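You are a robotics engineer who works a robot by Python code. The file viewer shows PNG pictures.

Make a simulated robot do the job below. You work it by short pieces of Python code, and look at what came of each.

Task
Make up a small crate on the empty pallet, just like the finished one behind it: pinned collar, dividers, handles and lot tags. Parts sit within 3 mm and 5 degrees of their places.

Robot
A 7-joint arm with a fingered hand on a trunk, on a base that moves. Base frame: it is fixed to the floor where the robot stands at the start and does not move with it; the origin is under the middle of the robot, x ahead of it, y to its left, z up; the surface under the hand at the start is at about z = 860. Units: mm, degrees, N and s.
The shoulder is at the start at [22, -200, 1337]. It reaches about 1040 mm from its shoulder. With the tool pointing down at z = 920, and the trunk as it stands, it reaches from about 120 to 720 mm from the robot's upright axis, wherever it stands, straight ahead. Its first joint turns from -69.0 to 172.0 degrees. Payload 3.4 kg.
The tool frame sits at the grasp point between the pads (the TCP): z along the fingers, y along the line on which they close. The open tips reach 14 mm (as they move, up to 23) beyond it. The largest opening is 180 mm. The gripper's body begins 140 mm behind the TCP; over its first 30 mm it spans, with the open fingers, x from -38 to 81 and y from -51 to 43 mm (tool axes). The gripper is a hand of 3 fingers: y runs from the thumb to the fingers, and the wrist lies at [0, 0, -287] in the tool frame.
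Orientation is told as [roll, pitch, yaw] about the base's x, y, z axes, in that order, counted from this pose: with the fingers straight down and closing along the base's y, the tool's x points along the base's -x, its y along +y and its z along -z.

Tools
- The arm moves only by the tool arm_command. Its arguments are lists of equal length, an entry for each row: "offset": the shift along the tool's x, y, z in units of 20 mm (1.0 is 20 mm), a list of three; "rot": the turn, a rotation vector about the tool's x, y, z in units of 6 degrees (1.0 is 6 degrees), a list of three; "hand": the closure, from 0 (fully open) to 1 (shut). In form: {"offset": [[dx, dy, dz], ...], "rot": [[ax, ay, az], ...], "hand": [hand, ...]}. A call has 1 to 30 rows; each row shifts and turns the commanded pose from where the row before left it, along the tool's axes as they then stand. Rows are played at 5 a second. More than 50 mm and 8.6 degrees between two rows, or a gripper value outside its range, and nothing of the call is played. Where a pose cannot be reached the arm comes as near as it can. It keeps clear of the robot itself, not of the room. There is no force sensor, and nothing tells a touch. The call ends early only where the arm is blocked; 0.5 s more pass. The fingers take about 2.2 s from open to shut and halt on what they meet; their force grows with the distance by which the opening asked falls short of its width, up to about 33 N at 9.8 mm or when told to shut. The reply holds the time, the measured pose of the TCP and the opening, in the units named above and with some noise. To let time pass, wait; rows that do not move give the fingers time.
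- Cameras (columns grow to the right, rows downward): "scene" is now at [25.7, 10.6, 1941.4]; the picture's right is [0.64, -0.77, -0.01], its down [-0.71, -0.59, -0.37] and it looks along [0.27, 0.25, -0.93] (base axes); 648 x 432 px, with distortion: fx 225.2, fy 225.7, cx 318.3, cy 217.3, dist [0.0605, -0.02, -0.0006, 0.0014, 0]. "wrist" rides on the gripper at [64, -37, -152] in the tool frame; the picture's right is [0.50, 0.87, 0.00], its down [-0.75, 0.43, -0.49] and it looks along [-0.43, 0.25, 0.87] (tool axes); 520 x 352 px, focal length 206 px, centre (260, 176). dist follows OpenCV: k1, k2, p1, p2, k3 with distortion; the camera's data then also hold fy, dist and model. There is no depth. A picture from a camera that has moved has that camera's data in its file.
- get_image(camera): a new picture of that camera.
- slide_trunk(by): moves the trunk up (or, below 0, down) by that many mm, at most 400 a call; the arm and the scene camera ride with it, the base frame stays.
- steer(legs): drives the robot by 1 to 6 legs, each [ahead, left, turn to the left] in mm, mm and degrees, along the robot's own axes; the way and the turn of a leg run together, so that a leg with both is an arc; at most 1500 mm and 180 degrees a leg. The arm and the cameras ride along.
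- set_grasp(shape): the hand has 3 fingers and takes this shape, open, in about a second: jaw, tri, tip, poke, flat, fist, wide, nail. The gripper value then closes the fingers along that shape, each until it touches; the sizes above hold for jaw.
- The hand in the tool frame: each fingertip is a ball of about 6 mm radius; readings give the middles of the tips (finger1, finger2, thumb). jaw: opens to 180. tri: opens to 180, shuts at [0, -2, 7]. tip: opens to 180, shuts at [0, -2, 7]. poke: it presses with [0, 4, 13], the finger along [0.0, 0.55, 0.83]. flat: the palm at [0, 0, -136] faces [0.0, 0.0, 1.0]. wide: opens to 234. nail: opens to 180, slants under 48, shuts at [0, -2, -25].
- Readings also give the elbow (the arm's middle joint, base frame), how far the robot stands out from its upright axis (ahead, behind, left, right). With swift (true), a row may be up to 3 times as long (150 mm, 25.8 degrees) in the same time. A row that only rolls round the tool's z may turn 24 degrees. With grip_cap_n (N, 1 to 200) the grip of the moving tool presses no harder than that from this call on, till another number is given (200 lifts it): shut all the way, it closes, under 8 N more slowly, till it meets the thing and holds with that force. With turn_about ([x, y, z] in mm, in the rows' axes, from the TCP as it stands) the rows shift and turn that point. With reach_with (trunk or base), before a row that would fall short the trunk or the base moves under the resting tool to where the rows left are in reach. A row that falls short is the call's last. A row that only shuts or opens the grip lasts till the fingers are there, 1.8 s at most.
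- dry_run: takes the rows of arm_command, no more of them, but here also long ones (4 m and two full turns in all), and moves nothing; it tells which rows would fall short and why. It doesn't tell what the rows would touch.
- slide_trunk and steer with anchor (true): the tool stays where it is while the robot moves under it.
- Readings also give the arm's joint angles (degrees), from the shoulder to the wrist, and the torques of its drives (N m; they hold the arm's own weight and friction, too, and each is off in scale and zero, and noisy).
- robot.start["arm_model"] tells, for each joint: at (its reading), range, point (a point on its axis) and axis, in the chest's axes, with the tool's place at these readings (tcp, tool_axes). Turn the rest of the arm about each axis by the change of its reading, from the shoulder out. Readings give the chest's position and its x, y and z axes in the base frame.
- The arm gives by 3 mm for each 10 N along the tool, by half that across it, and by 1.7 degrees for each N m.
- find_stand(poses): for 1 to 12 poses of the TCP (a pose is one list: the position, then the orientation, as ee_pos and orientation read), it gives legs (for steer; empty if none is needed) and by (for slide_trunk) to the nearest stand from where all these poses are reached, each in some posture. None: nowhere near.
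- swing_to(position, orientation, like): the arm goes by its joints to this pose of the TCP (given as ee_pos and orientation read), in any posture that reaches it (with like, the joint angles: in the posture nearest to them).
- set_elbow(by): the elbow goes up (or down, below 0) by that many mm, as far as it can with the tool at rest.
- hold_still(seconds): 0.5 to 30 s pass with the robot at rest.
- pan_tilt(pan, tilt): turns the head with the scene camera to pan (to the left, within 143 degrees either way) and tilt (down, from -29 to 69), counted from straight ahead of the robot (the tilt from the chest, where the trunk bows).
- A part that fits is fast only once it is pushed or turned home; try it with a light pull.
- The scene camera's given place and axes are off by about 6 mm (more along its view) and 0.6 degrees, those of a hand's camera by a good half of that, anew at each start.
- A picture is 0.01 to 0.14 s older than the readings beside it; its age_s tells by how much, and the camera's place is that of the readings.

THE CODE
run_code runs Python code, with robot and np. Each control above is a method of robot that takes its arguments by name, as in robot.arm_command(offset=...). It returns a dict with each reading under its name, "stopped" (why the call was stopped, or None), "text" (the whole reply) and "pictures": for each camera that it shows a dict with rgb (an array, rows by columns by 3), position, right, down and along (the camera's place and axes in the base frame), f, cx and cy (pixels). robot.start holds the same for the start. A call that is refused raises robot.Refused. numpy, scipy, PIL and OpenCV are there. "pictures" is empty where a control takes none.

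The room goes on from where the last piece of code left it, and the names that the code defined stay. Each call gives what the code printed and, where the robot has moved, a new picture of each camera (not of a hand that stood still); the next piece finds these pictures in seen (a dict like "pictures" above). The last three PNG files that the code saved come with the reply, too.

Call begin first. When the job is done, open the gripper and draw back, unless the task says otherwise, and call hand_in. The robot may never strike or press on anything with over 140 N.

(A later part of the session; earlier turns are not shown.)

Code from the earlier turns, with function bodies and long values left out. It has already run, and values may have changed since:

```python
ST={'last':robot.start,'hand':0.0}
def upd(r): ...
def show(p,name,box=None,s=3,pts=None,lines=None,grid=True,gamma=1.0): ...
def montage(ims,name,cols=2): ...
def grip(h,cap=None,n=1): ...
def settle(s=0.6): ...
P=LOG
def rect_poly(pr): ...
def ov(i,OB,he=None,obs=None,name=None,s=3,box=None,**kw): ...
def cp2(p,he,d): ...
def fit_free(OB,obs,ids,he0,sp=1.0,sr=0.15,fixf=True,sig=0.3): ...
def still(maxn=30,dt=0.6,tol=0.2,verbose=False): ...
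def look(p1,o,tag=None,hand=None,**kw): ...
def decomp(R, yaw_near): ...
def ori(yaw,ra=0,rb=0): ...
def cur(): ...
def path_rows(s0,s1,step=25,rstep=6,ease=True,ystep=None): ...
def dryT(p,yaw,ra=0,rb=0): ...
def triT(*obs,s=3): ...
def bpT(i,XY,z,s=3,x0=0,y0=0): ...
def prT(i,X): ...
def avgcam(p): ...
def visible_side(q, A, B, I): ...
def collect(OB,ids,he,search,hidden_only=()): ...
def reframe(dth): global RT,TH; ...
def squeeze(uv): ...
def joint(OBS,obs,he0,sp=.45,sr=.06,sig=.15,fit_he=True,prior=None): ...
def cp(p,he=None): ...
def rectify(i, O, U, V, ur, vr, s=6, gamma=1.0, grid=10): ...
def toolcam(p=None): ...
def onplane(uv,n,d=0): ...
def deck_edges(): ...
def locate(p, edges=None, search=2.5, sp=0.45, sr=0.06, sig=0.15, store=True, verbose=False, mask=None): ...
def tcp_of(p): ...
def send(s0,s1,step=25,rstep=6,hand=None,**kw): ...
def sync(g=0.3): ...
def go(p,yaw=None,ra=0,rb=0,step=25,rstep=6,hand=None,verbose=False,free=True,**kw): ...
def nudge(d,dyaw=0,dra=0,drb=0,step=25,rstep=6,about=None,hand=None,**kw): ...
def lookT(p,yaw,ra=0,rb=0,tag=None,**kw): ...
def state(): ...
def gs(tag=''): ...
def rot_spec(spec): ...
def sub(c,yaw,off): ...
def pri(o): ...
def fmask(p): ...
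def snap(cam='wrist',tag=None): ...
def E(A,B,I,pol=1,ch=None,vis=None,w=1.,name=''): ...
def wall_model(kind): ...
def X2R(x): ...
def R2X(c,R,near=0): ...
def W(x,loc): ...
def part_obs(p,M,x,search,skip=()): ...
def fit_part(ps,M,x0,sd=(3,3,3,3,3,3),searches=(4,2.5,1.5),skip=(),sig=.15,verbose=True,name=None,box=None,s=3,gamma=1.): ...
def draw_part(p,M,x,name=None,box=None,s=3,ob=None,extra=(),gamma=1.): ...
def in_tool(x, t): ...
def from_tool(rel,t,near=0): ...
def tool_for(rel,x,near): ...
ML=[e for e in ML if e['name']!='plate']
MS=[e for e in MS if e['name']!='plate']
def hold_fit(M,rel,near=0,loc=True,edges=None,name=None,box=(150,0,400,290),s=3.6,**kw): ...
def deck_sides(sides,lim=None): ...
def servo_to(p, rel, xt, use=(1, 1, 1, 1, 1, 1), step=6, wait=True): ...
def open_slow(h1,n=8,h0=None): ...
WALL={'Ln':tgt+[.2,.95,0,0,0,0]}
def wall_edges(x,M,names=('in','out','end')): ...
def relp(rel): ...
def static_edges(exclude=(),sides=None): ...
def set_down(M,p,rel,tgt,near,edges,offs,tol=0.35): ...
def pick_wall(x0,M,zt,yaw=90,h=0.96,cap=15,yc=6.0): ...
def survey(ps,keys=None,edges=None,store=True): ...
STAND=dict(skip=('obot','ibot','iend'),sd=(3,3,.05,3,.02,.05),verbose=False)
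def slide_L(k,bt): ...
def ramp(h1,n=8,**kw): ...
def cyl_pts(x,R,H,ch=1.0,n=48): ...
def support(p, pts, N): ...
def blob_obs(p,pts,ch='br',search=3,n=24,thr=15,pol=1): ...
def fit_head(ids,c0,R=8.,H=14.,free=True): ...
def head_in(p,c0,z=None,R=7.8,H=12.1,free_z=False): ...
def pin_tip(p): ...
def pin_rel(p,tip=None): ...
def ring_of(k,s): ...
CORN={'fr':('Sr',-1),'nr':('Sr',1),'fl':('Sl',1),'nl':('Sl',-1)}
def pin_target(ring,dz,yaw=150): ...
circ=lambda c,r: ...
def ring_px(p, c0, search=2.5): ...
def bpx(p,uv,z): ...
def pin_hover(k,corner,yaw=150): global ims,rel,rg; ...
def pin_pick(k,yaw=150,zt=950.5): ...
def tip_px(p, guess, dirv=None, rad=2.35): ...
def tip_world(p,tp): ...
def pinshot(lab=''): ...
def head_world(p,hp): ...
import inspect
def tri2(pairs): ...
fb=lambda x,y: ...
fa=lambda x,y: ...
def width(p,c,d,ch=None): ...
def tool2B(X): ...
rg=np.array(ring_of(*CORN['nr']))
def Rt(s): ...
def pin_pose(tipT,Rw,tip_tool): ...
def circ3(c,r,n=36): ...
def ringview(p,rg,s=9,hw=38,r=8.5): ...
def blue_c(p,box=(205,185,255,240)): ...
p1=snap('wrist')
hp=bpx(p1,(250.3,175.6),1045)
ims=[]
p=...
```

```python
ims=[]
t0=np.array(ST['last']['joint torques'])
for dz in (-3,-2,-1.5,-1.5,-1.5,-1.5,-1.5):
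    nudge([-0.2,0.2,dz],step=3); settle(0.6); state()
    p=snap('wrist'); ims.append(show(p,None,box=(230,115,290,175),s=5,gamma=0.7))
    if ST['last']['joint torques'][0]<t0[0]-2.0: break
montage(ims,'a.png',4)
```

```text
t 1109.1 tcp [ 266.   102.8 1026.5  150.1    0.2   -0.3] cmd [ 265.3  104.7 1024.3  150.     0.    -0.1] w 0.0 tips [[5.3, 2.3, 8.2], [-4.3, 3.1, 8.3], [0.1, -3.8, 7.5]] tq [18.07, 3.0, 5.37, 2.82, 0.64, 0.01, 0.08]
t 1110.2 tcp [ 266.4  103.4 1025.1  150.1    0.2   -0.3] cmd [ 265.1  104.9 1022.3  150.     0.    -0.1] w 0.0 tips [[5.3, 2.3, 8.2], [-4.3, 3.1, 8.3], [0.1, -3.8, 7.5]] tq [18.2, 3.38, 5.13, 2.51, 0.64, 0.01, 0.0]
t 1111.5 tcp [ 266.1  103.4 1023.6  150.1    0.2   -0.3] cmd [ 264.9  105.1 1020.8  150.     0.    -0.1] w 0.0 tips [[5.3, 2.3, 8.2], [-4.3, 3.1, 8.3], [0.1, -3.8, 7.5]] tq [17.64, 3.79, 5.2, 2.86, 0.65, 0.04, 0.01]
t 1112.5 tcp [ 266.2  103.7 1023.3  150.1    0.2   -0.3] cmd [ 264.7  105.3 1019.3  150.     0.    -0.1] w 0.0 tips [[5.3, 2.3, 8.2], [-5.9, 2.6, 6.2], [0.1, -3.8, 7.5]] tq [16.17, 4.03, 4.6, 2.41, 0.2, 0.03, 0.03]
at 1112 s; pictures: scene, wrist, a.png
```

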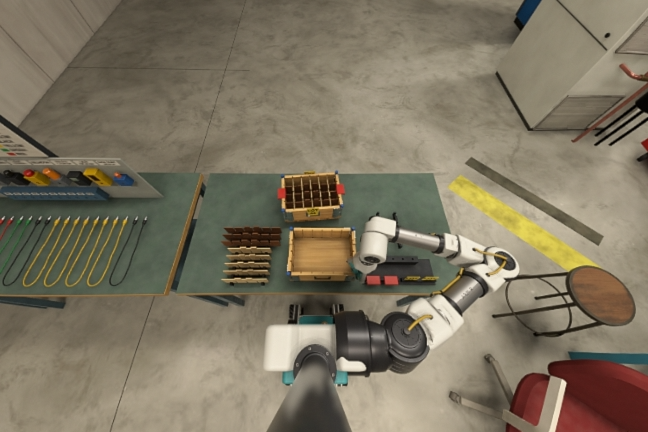

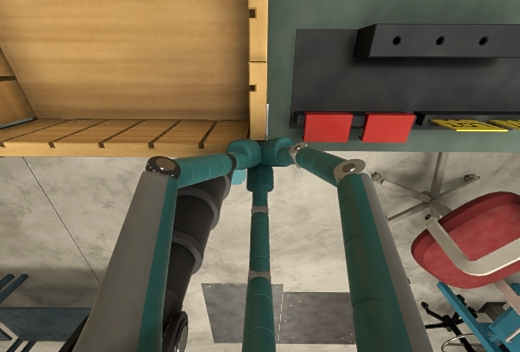

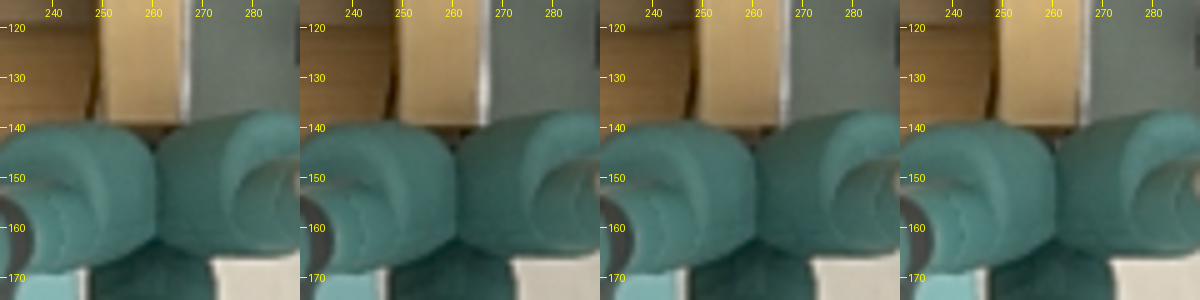

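```python
go([290,104,1075],150,0,0,step=15,verbose=True)
grip(0.0)
V=[]
V.append(lookT([375,250,1090],150,0,-15,hand=0))
V.append(lookT([400,170,1075],150,0,-12,hand=0))
V.append(lookT([400,330,1075],150,0,-12,hand=0))
V.append(lookT([330,250,1075],150,0,0,hand=0))
montage([show(v,None,s=1.5) for v in V],'a.png',2)
print(MS.keys() if isinstance(MS,dict) else type(MS), len(MS)); print(STAND)
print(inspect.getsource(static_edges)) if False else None
```

```text
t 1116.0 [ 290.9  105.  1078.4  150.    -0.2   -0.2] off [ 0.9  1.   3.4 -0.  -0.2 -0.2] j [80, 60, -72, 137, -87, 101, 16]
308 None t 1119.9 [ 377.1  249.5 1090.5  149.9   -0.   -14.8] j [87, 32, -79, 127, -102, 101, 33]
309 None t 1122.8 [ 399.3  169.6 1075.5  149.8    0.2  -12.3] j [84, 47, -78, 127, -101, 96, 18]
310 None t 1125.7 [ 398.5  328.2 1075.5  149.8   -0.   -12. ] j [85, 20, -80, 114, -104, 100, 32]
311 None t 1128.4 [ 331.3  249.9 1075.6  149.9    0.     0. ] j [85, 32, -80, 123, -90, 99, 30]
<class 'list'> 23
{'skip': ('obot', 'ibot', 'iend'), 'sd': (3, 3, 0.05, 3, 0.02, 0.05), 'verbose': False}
at 1128 s; pictures: scene, wrist, a.png
```

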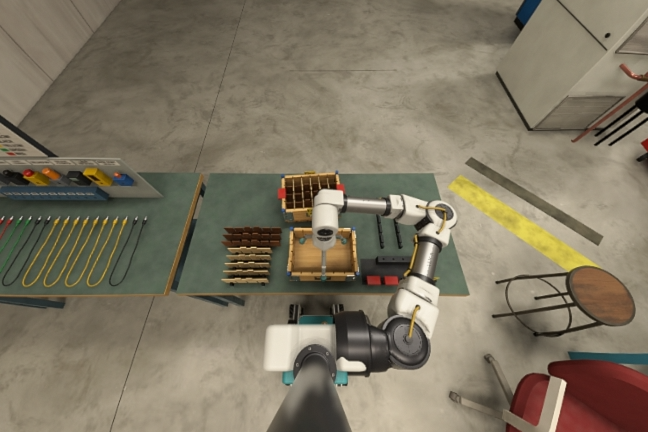

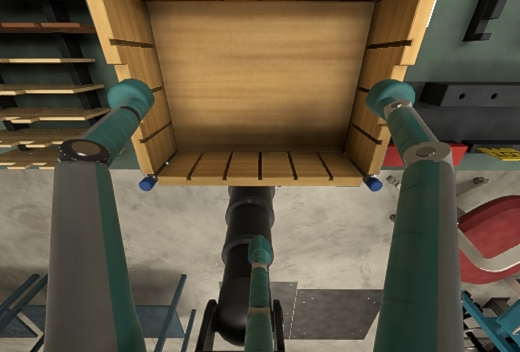

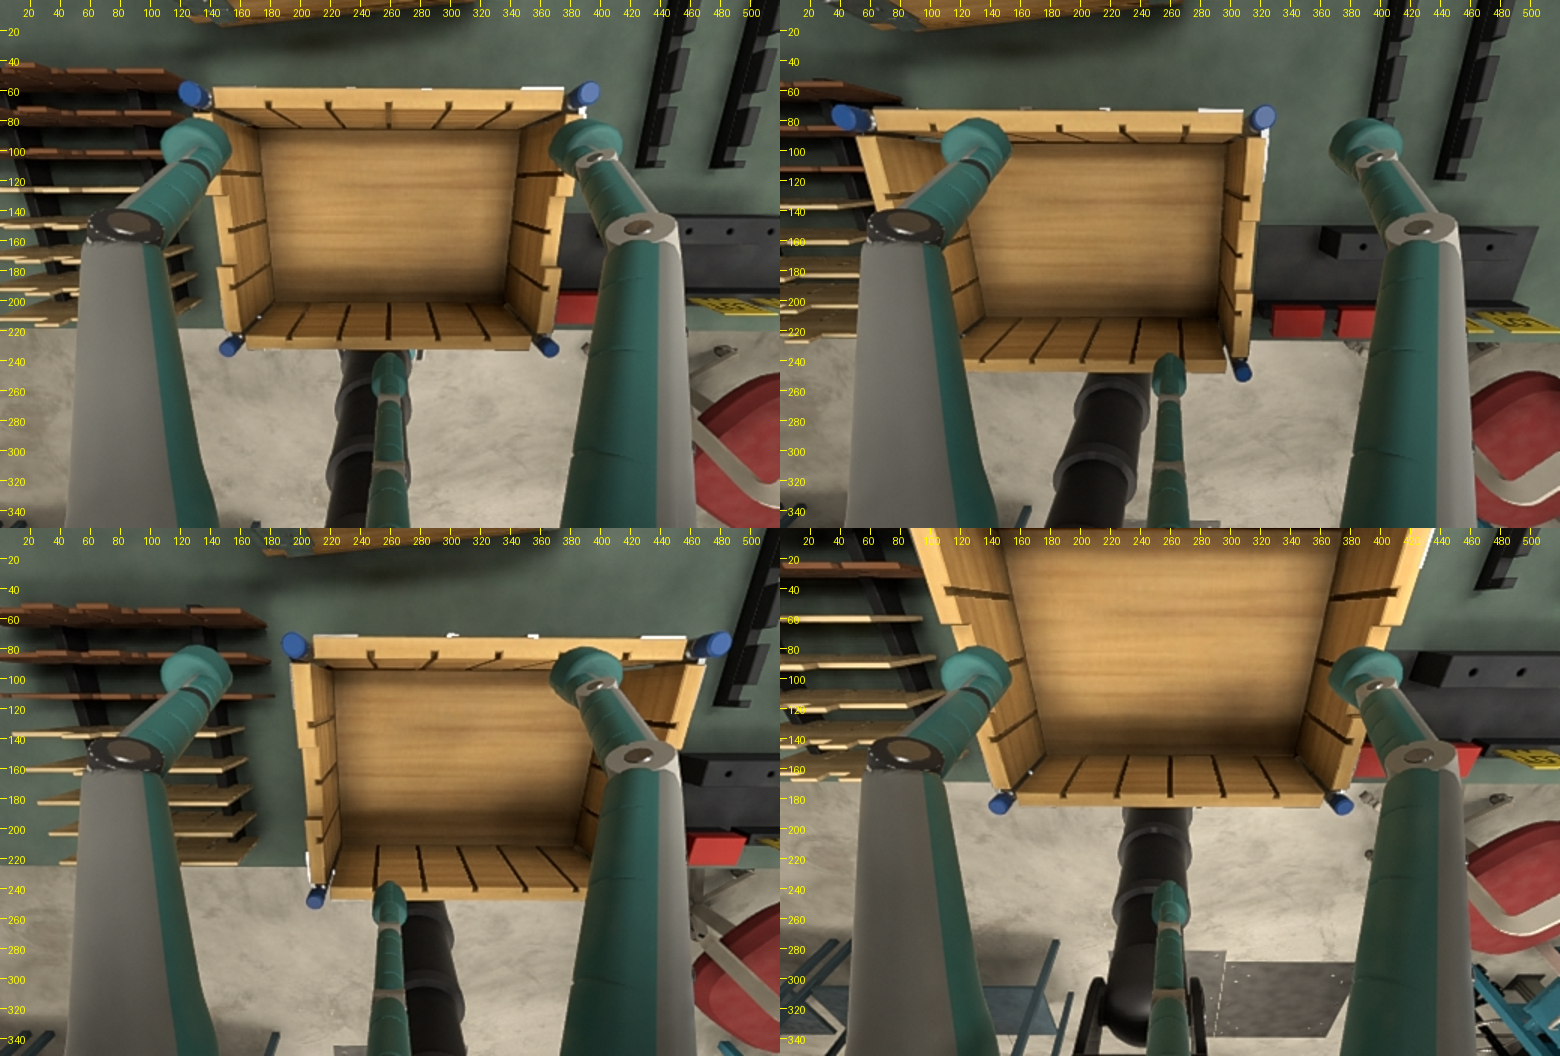

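```python
print([ (e['name'] if isinstance(e,dict) else e[-1]) for e in MS]); print(MS[0])
print([ (e['name'] if isinstance(e,dict) else e[-1]) for e in ML])
NW={}
for k in WALL:
    M=ML if k[0]=='L' else MS
    xs=[]
    for v in V:
        try:
            x=fit_part(v,M,WALL[k],**STAND); x=x[0] if isinstance(x,tuple) else x; xs.append(x); print(k,v['id'],np.round(x,2))
        except Exception as e: print(k,v['id'],e)
    NW[k]=np.mean(xs,0)
print(NW)
for k in CORN:
    c=np.array(ring_of(*CORN[k])); c[2]=1007.5
    try: print(k,c,fit_head([v['id'] for v in V],c))
    except Exception as e: print(k,e)
```

```text
['in', 'in', 'in', 'in', 'out', 'out', 'end', 'gr', 'gr', 'obot', 'ibot', 'ibot', 'iend', 'end', 'gr', 'gr', 'obot', 'ibot', 'ibot', 'iend', 'nin', 'nin', 'nout']
{'P': array([[  7., -90.,   0.],
       [  7., -54.,   0.],
       [  0., -90.,   0.]]), 'pol': 1, 'ch': None, 'vis': None, 'w': 1.0, 'name': 'in'}
['in', 'in', 'in', 'in', 'in', 'in', 'out', 'out', 'out', 'end', 'gr', 'gr', 'gr', 'gr', 'gr', 'obot', 'ibot', 'ibot', 'ibot', 'iend', 'end', 'gr', 'gr', 'gr', 'gr', 'gr', 'obot', 'ibot', 'ibot', 'ibot', 'iend']
Ln 308 [264.9 249.9 995.4   0.5   0.   -0. ]
Ln 309 [265.2 245.2 995.4  -0.1   0.   -0. ]
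Ln 310 [264.  254.  995.4  -0.1   0.   -0. ]
Ln 311 [264.9 250.1 995.4   0.    0.   -0. ]
Lf 308 [471.2 250.7 995.4 179.8   0.    0. ]
Lf 309 [471.1 249.9 995.4 179.7   0.    0. ]
Lf 310 [470.3 249.7 995.4 179.7  -0.    0. ]
Lf 311 [470.9 250.4 995.4 179.8   0.    0. ]
Sr 308 [368.6 106.9 995.4  90.2   0.    0. ]
Sr 309 [368.  105.7 995.4  90.1   0.    0. ]
Sr 310 [366.6 105.4 995.4  90.4  -0.    0. ]
Sr 311 [368.7 105.8 995.4  90.3  -0.   -0. ]
Sl 308 [368.9 393.6 995.4 -89.8  -0.    0. ]
Sl 309 [368.2 393.1 995.4 -90.4   0.    0. ]
Sl 310 [367.6 393.3 995.4 -90.1  -0.   -0. ]
Sl 311 [368.8 393.2 995.4 -89.9   0.   -0. ]
{'Ln': array([264.7, 249.8, 995.4,   0.1,   0. ,  -0. ]), 'Lf': array([470.9, 250.2, 995.4, 179.7,   0. ,   0. ]), 'Sr': array([368. , 105.9, 995.4,  90.2,  -0. ,   0. ]), 'Sl': array([368.4, 393.3, 995.4, -90. ,   0. ,  -0. ])}
[470.17, 107.52, 1009.1, 9.76, 15.42] 3 0.89
fr [ 470.9  106.2 1007.5] [ 470.2  107.5 1009.1    9.8   15.4]
[264.87, 104.45, 1007.42, 7.07, 20.04] 3 0.67
nr [ 264.9  105.6 1007.5] [ 264.9  104.4 1007.4    7.1   20. ]
[470.58, 392.5, 1008.59, 8.92, 15.99] 3 0.82
fl [ 471.4  393.6 1007.5] [ 470.6  392.5 1008.6    8.9   16. ]
[265.48, 393.78, 1009.28, 7.34, 20.06] 3 0.48
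nl [ 265.4  393.7 1007.5] [ 265.5  393.8 1009.3    7.3   20.1]
at 1128 s; pictures: none, as the robot has not moved
```

```python
for k in WALL: WALL[k][[0,1,3]]=NW[k][[0,1,3]]
WALL['Ln'][1]=250.0
for pt,yw in [((506,600,935),90),((506,600,935),270),((256,600,935),90),((256,600,935),270),((400,600,1050),150)]:
    print(pt,yw,dryT(pt,yw))
```

```text
(506, 600, 935) 90 would fall short: row 12 (row 12: joint 2 at its end (1 is at the shoulder); short by 15.0 mm and 2.0 degrees; the last pose is in reach with the trunk moved by -150.0 mm; with reach_with the robot looks for a place from which the rows are in reach)
(506, 600, 935) 270 would fall short: row 12 (row 12: joint 2 at its end (1 is at the shoulder); short by 15.0 mm and 4.0 degrees; the last pose is in reach with the trunk moved by -150.0 mm; with reach_with the robot looks for a place from which the rows are in reach)
(256, 600, 935) 90 every row is in reach
(256, 600, 935) 270 every row is in reach
(400, 600, 1050) 150 every row is in reach
at 1128 s; pictures: scene, wrist
```

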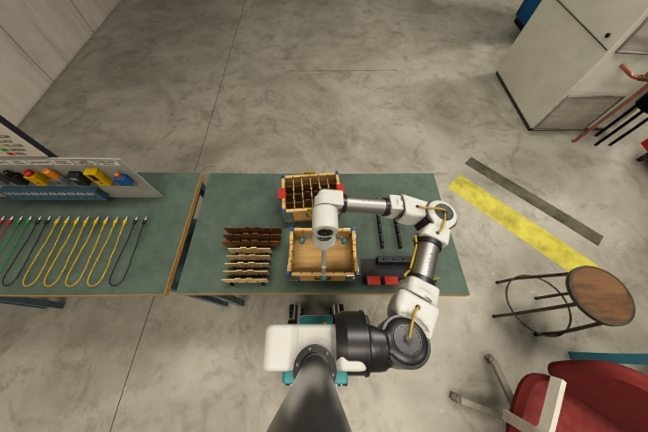

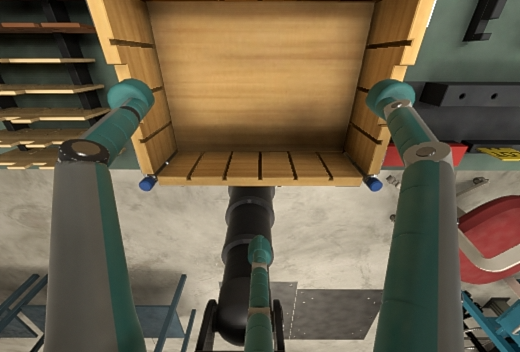

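```python
go([380,250,1100],150,0,0)
r=robot.steer(legs=[[0,180,0]]); upd(r); print(r['stopped'],r['robot x, y, heading'])
still(); ST['cmd']=cur(); state()
D=[]
D.append(lookT([400,600,1040],150,0,-15,hand=0))
D.append(lookT([480,600,1020],150,0,0,hand=0))
D.append(lookT([560,600,1000],150,0,15,hand=0)) if False else None
D.append(lookT([340,600,1020],150,0,0,hand=0))
montage([show(v,None,s=1.5,gamma=0.8) for v in D],'a.png',2)
```

```text
None [-51.8, 459.2, 6.3]
t 1140.8 tcp [ 379.3  423.4 1101.6  149.9   -0.     0.1] cmd [ 379.3  423.4 1101.6  149.9   -0.     0.1] w 179.9 tips [[83.0, 48.4, 8.3], [-83.2, 48.2, 8.0], [0.1, -95.5, 6.7]] tq [27.44, 0.27, 6.47, 1.13, 0.63, 0.06, 0.06]
312 None t 1144.0 [ 400.8  599.9 1040.9  149.7    0.3  -15.1] j [86, 5, -86, 104, -108, 96, 37]
313 None t 1146.7 [ 481.9  601.7 1019.9  149.8   -0.3   -0.2] j [83, 5, -84, 79, -99, 94, 13]
314 None t 1149.5 [ 340.5  600.2 1021.8  150.1   -0.    -0.2] j [81, 5, -85, 101, -98, 96, 35]
at 1150 s; pictures: scene, wrist, a.png
```

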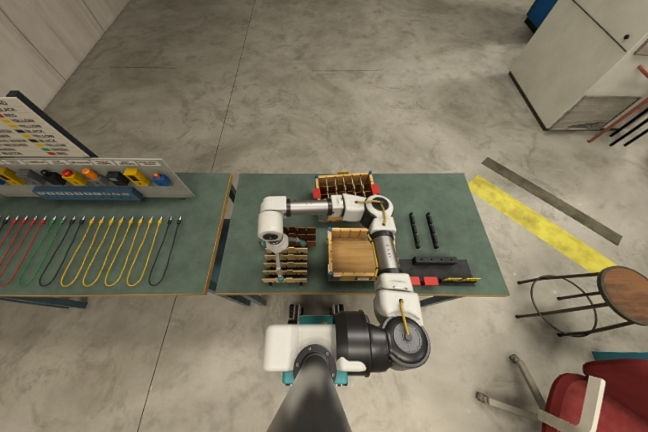

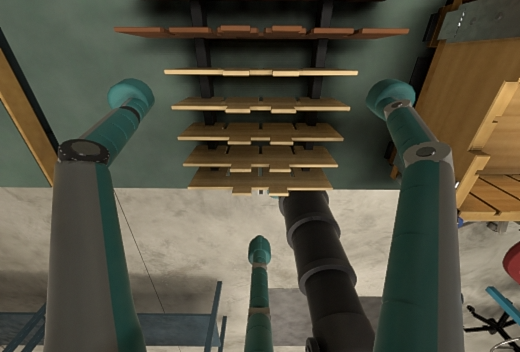

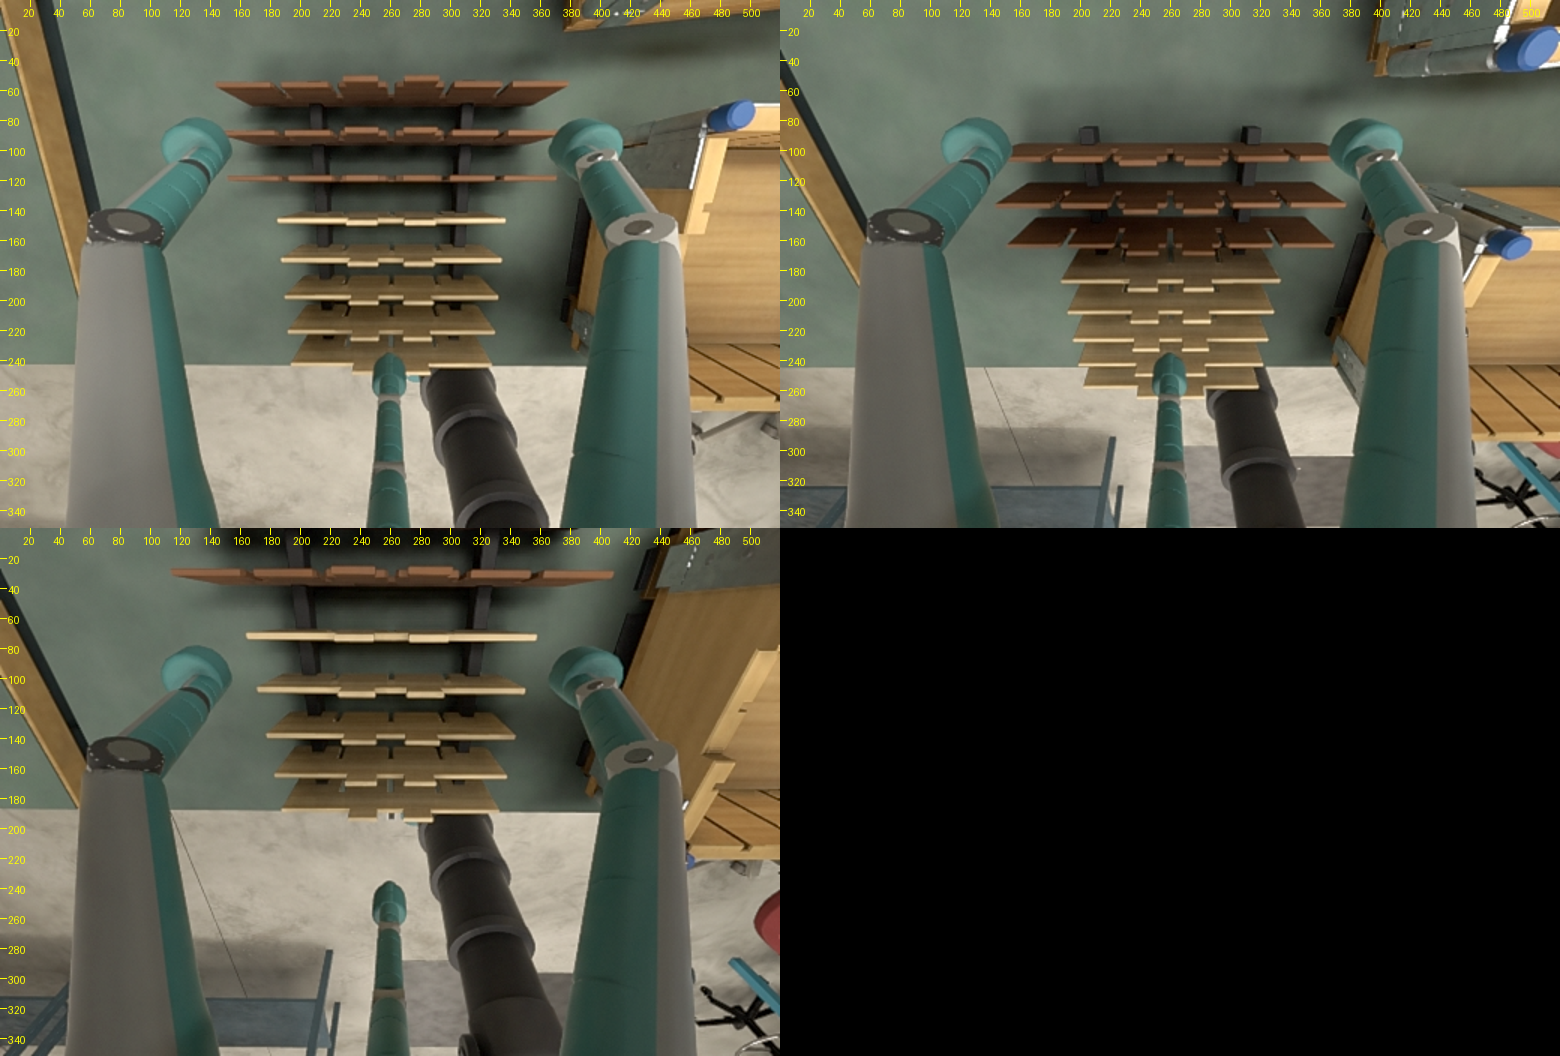

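```python
print(dryT([560,605,975],150,0,20))
D.append(lookT([480,605,1010],150,0,10,hand=0))
try:
    D.append(lookT([555,605,975],150,0,20,hand=0))
except Exception as e: print(e); still(); D.append(snap('wrist'))
show(D[-1],'a.png',s=3,gamma=0.7)
```

```text
every row is in reach
315 None t 1152.9 [ 481.7  604.4 1009.5  150.3   -0.1    9.9] j [81, 3, -83, 68, -92, 96, 5]
316 None t 1156.4 [554.2 604.7 974.2 150.    0.4  20.2] j [80, -12, -84, 25, -89, 100, -23]
at 1156 s; pictures: scene, wrist, a.png
```

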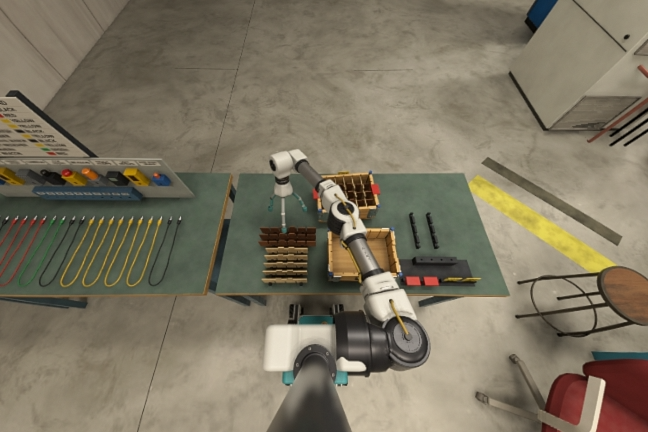

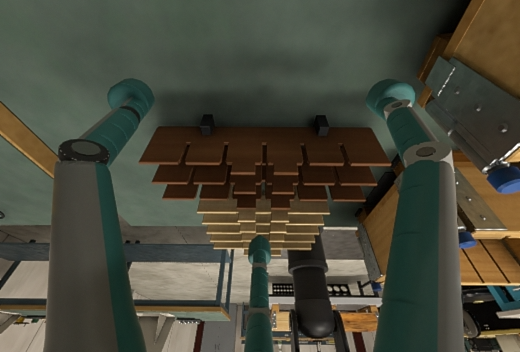

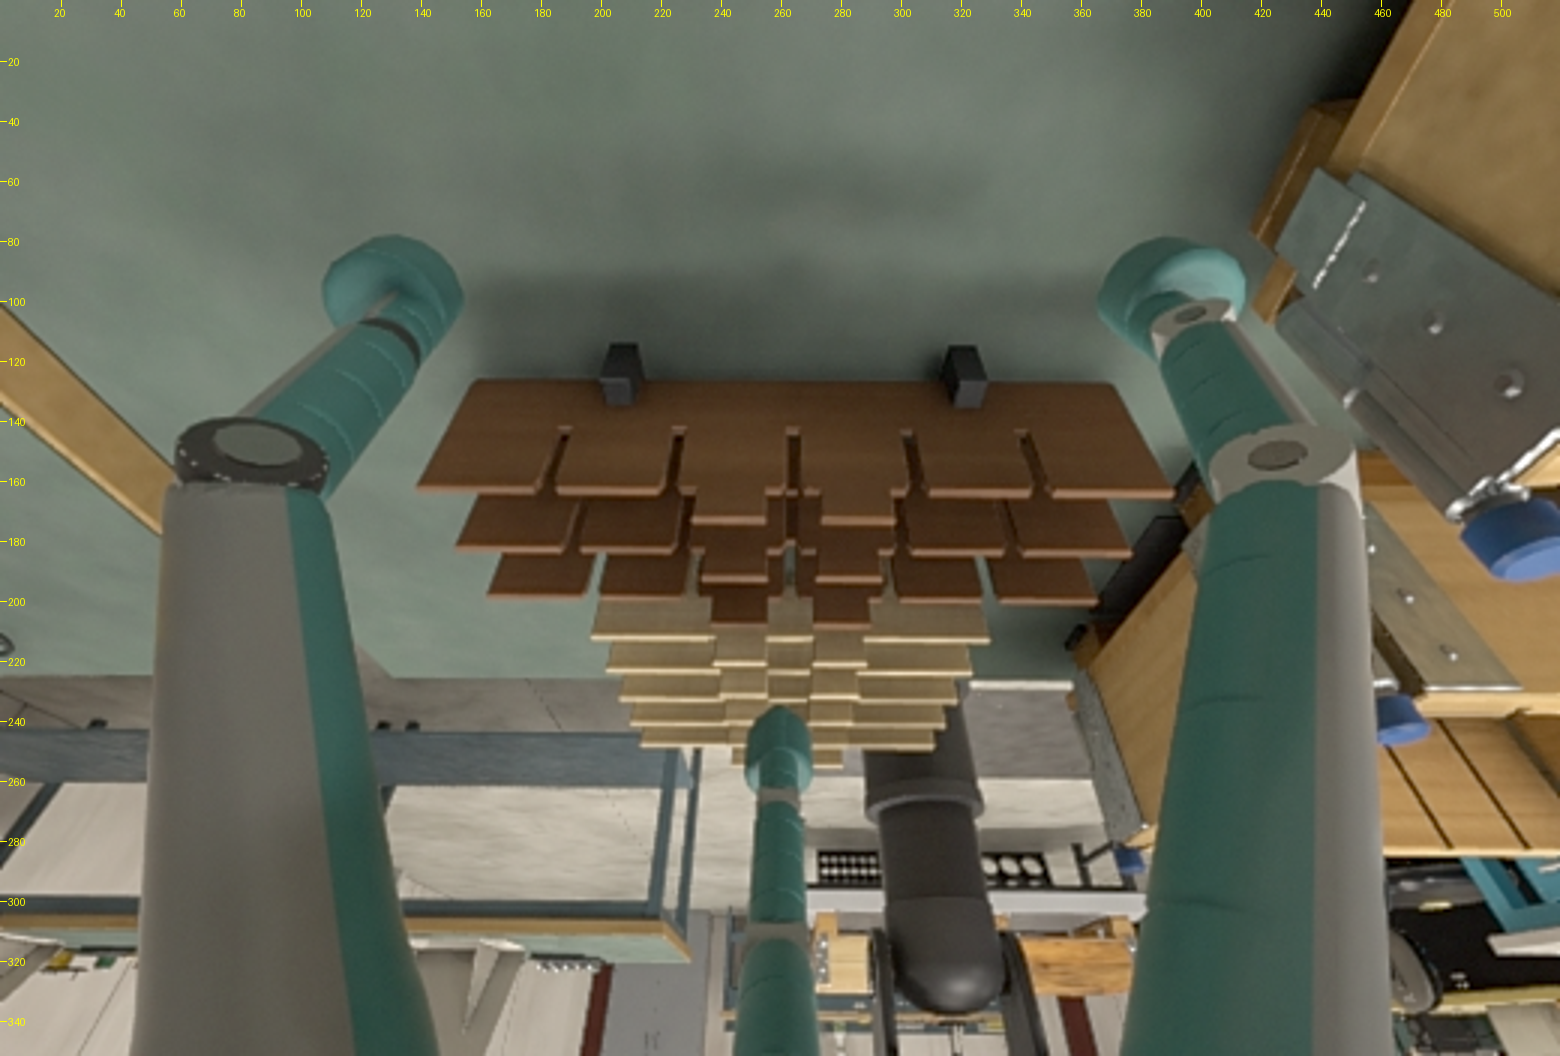

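```python
go([470,605,1040],150,0,0)
go([340,600,1040],240,0,0)
print(dryT([235,600,990],330,0,-10))
D.append(lookT([300,600,1020],330,0,0,hand=0))
try:
    D.append(lookT([235,600,985],330,0,-8,hand=0))
except Exception as e: print(e); still(); D.append(snap('wrist'))
show(D[-1],'a.png',s=3,gamma=0.7)
print([d['id'] for d in D]); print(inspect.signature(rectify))
```

```text
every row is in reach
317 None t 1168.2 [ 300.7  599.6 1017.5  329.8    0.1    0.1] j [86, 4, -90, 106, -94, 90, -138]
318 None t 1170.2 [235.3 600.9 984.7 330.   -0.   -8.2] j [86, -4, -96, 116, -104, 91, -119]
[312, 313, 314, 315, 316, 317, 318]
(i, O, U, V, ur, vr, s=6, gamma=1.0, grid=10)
at 1170 s; pictures: scene, wrist, a.png
```

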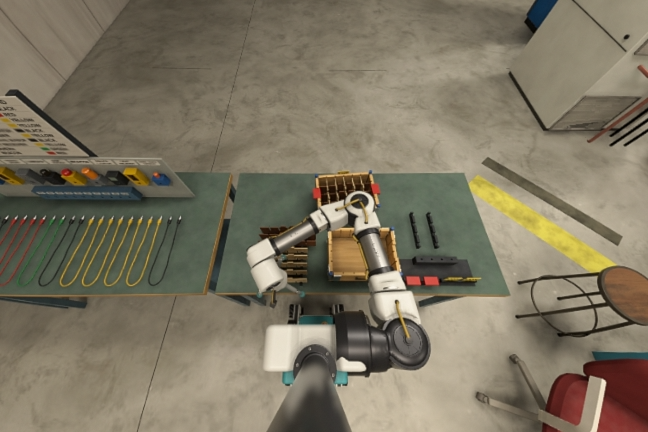

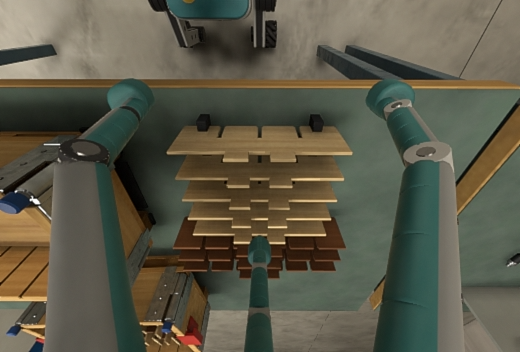

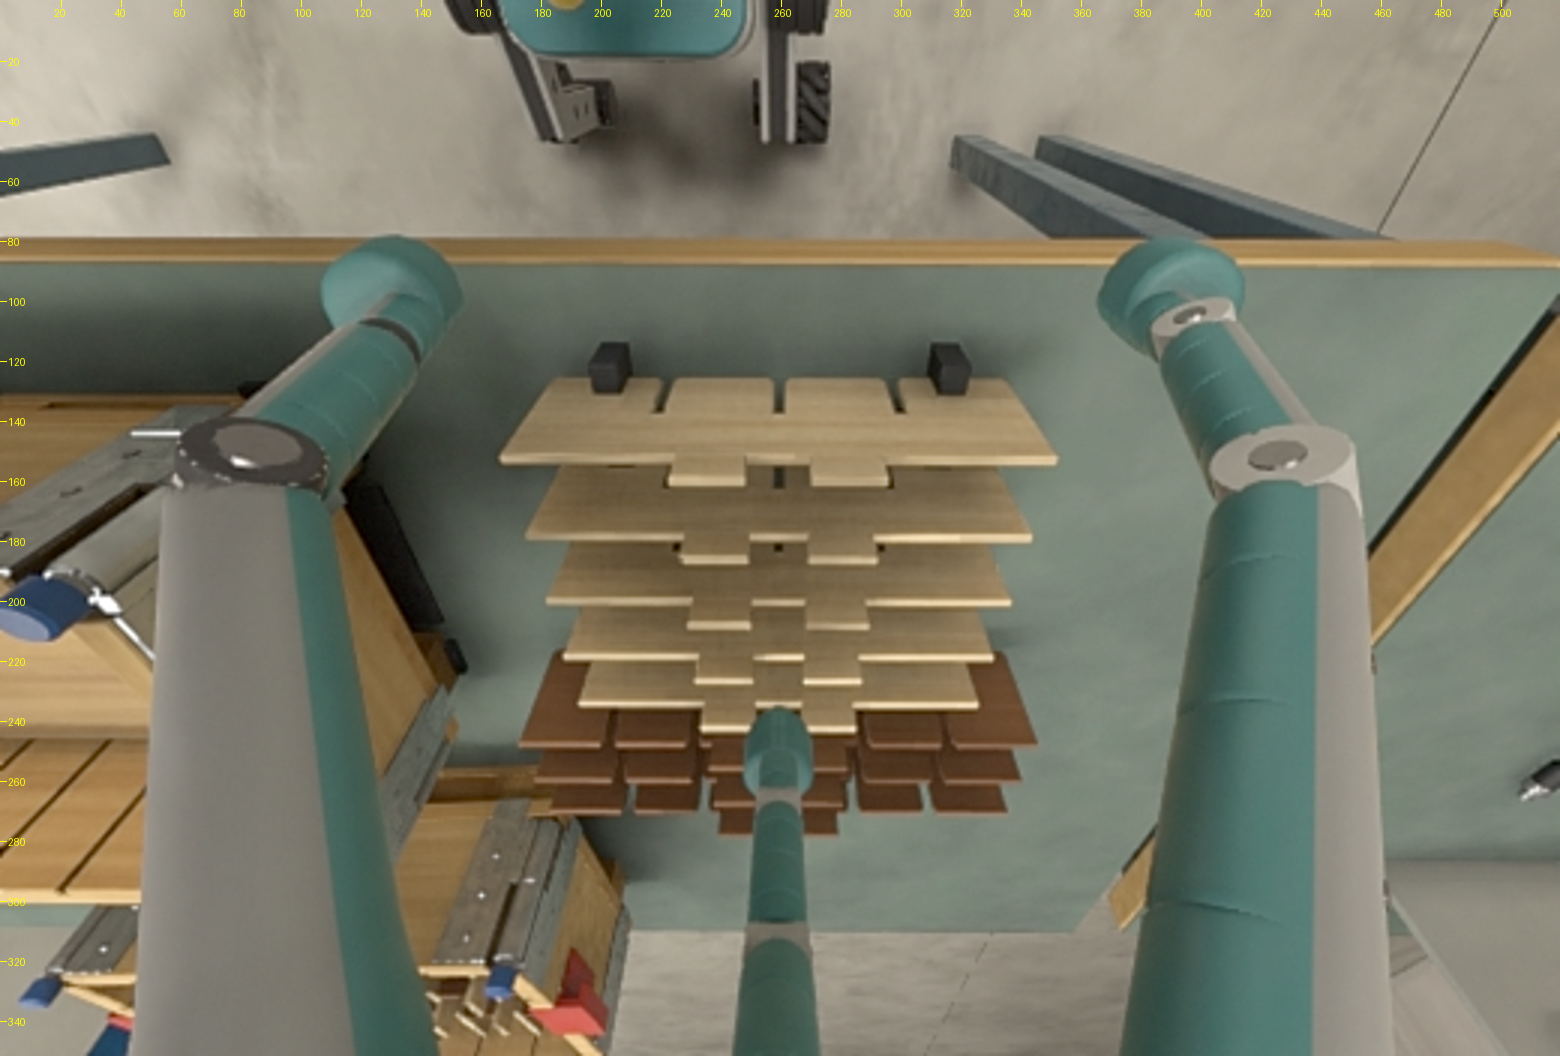

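```python
f3=lambda x,y:(x/3-.5,y/3-.5)
f15=lambda x,y:(x/1.5-.5,y/1.5-.5)
print('dark far top corners')
print(tri2([(316,f3(418,489)),(312,f15(217,84))]))
print(tri2([(316,f3(1176,496)),(312,f15(569,82))]))
print('light near')
print(tri2([(318,f3(500,460)),(314,f15(500,811-528))]))
print(tri2([(318,f3(1058,461)),(314,f15(282,810-528))]))
show(P[312],'a.png',box=(130,35,400,260),s=5.5,gamma=0.7)
```

```text
dark far top corners
(array([510.5, 739.2, 932. ]), np.float64(0.11963474928173187))
(array([511. , 460.7, 933.5]), np.float64(0.4277632636805322))
light near
(array([258.2, 499.8, 932.3]), np.float64(0.30110689556787207))
(array([257.6, 700.8, 932.1]), np.float64(0.18930924897409018))
at 1170 s; pictures: a.png
```

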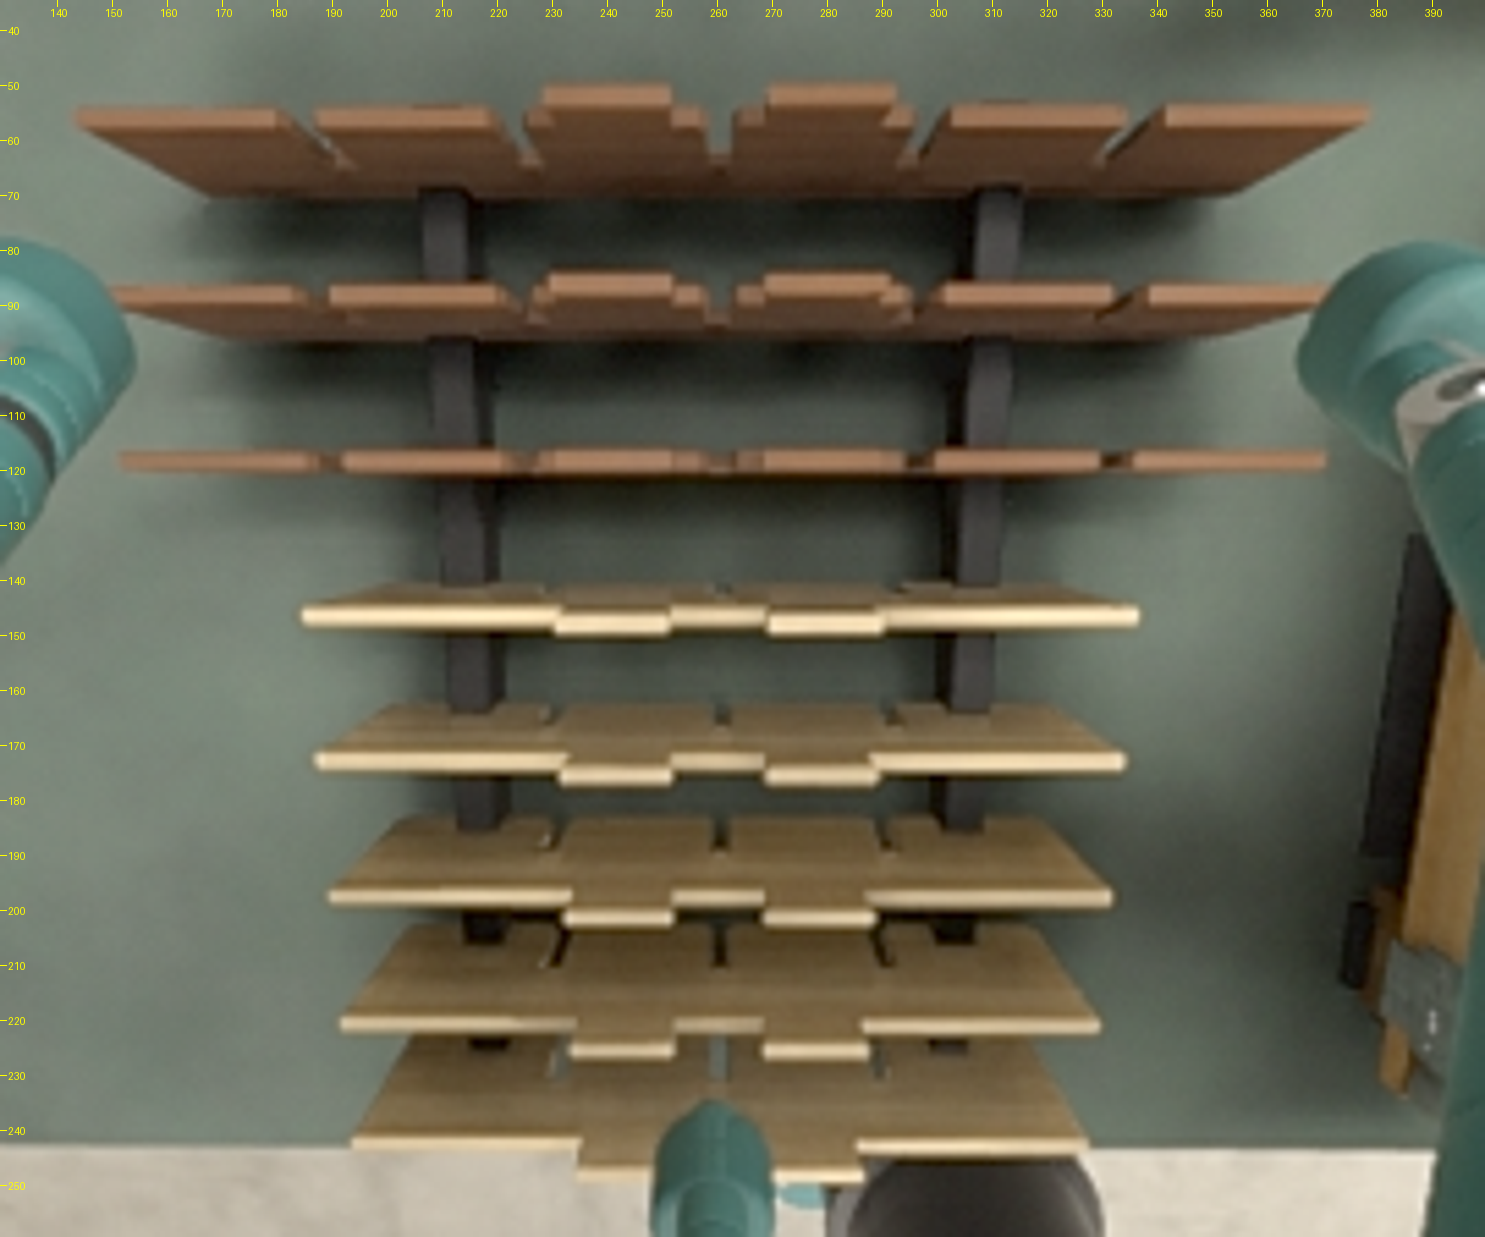

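```python
A=rectify(316,np.array([512.5,600,900.]),np.array([0,1,0.]),np.array([0,0,1.]),(-150,150),(-45,60),s=5,gamma=0.6)
B=rectify(318,np.array([256,600.3,900.]),np.array([0,1,0.]),np.array([0,0,1.]),(-150,150),(-45,60),s=5,gamma=0.8)
montage([A,B],'a.png',1)
```

```text
at 1170 s; pictures: a.png
```

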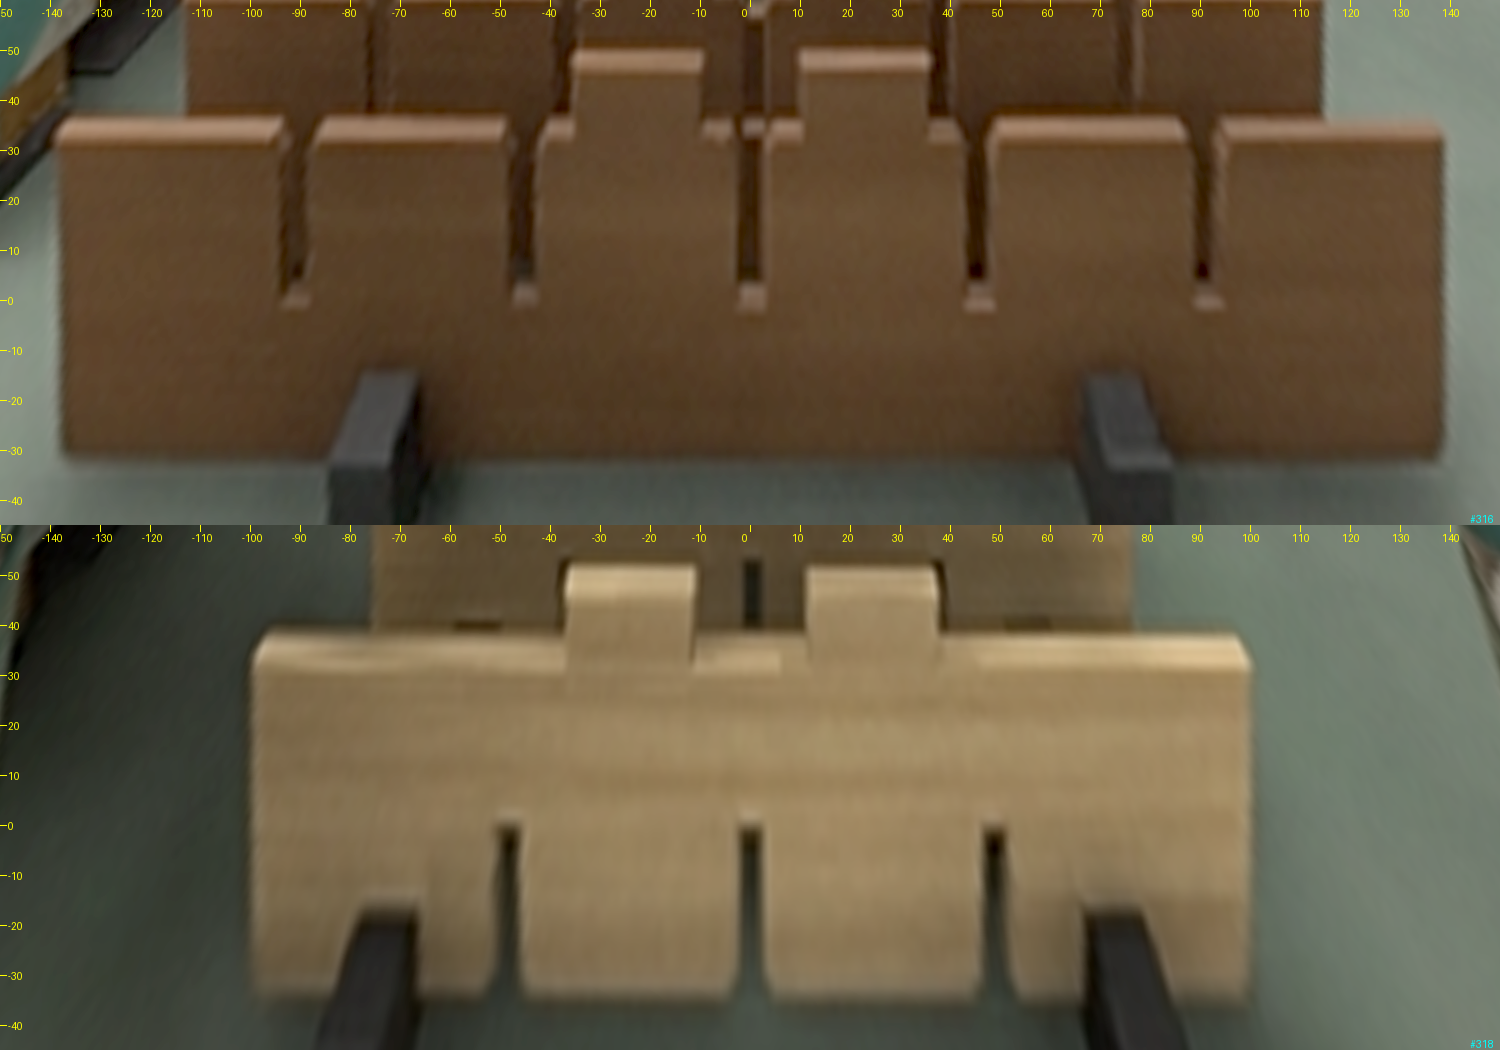

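```python
x=WALL['Ln']
A=rectify(307,np.array([x[0]+7,x[1],995.3]),np.array([0,1,0.]),np.array([0,0,1.]),(-120,-20),(-30,12),s=14,gamma=0.8)
B=rectify(307,np.array([x[0],x[1],995.3]),np.array([0,1,0.]),np.array([1,0,0.]),(-120,-20),(-10,14),s=14,gamma=0.8)
x=WALL['Sr']
C=rectify(311,np.array([x[0],x[1]+7,995.3]),np.array([1,0,0.]),np.array([0,0,1.]),(-20,80),(-30,12),s=14,gamma=0.8)
montage([A,B,C],'a.png',1)
show(P[307],'b.png',box=(190,0,280,160),s=9,gamma=0.8)
```

```text
at 1170 s; pictures: a.png, b.png
```

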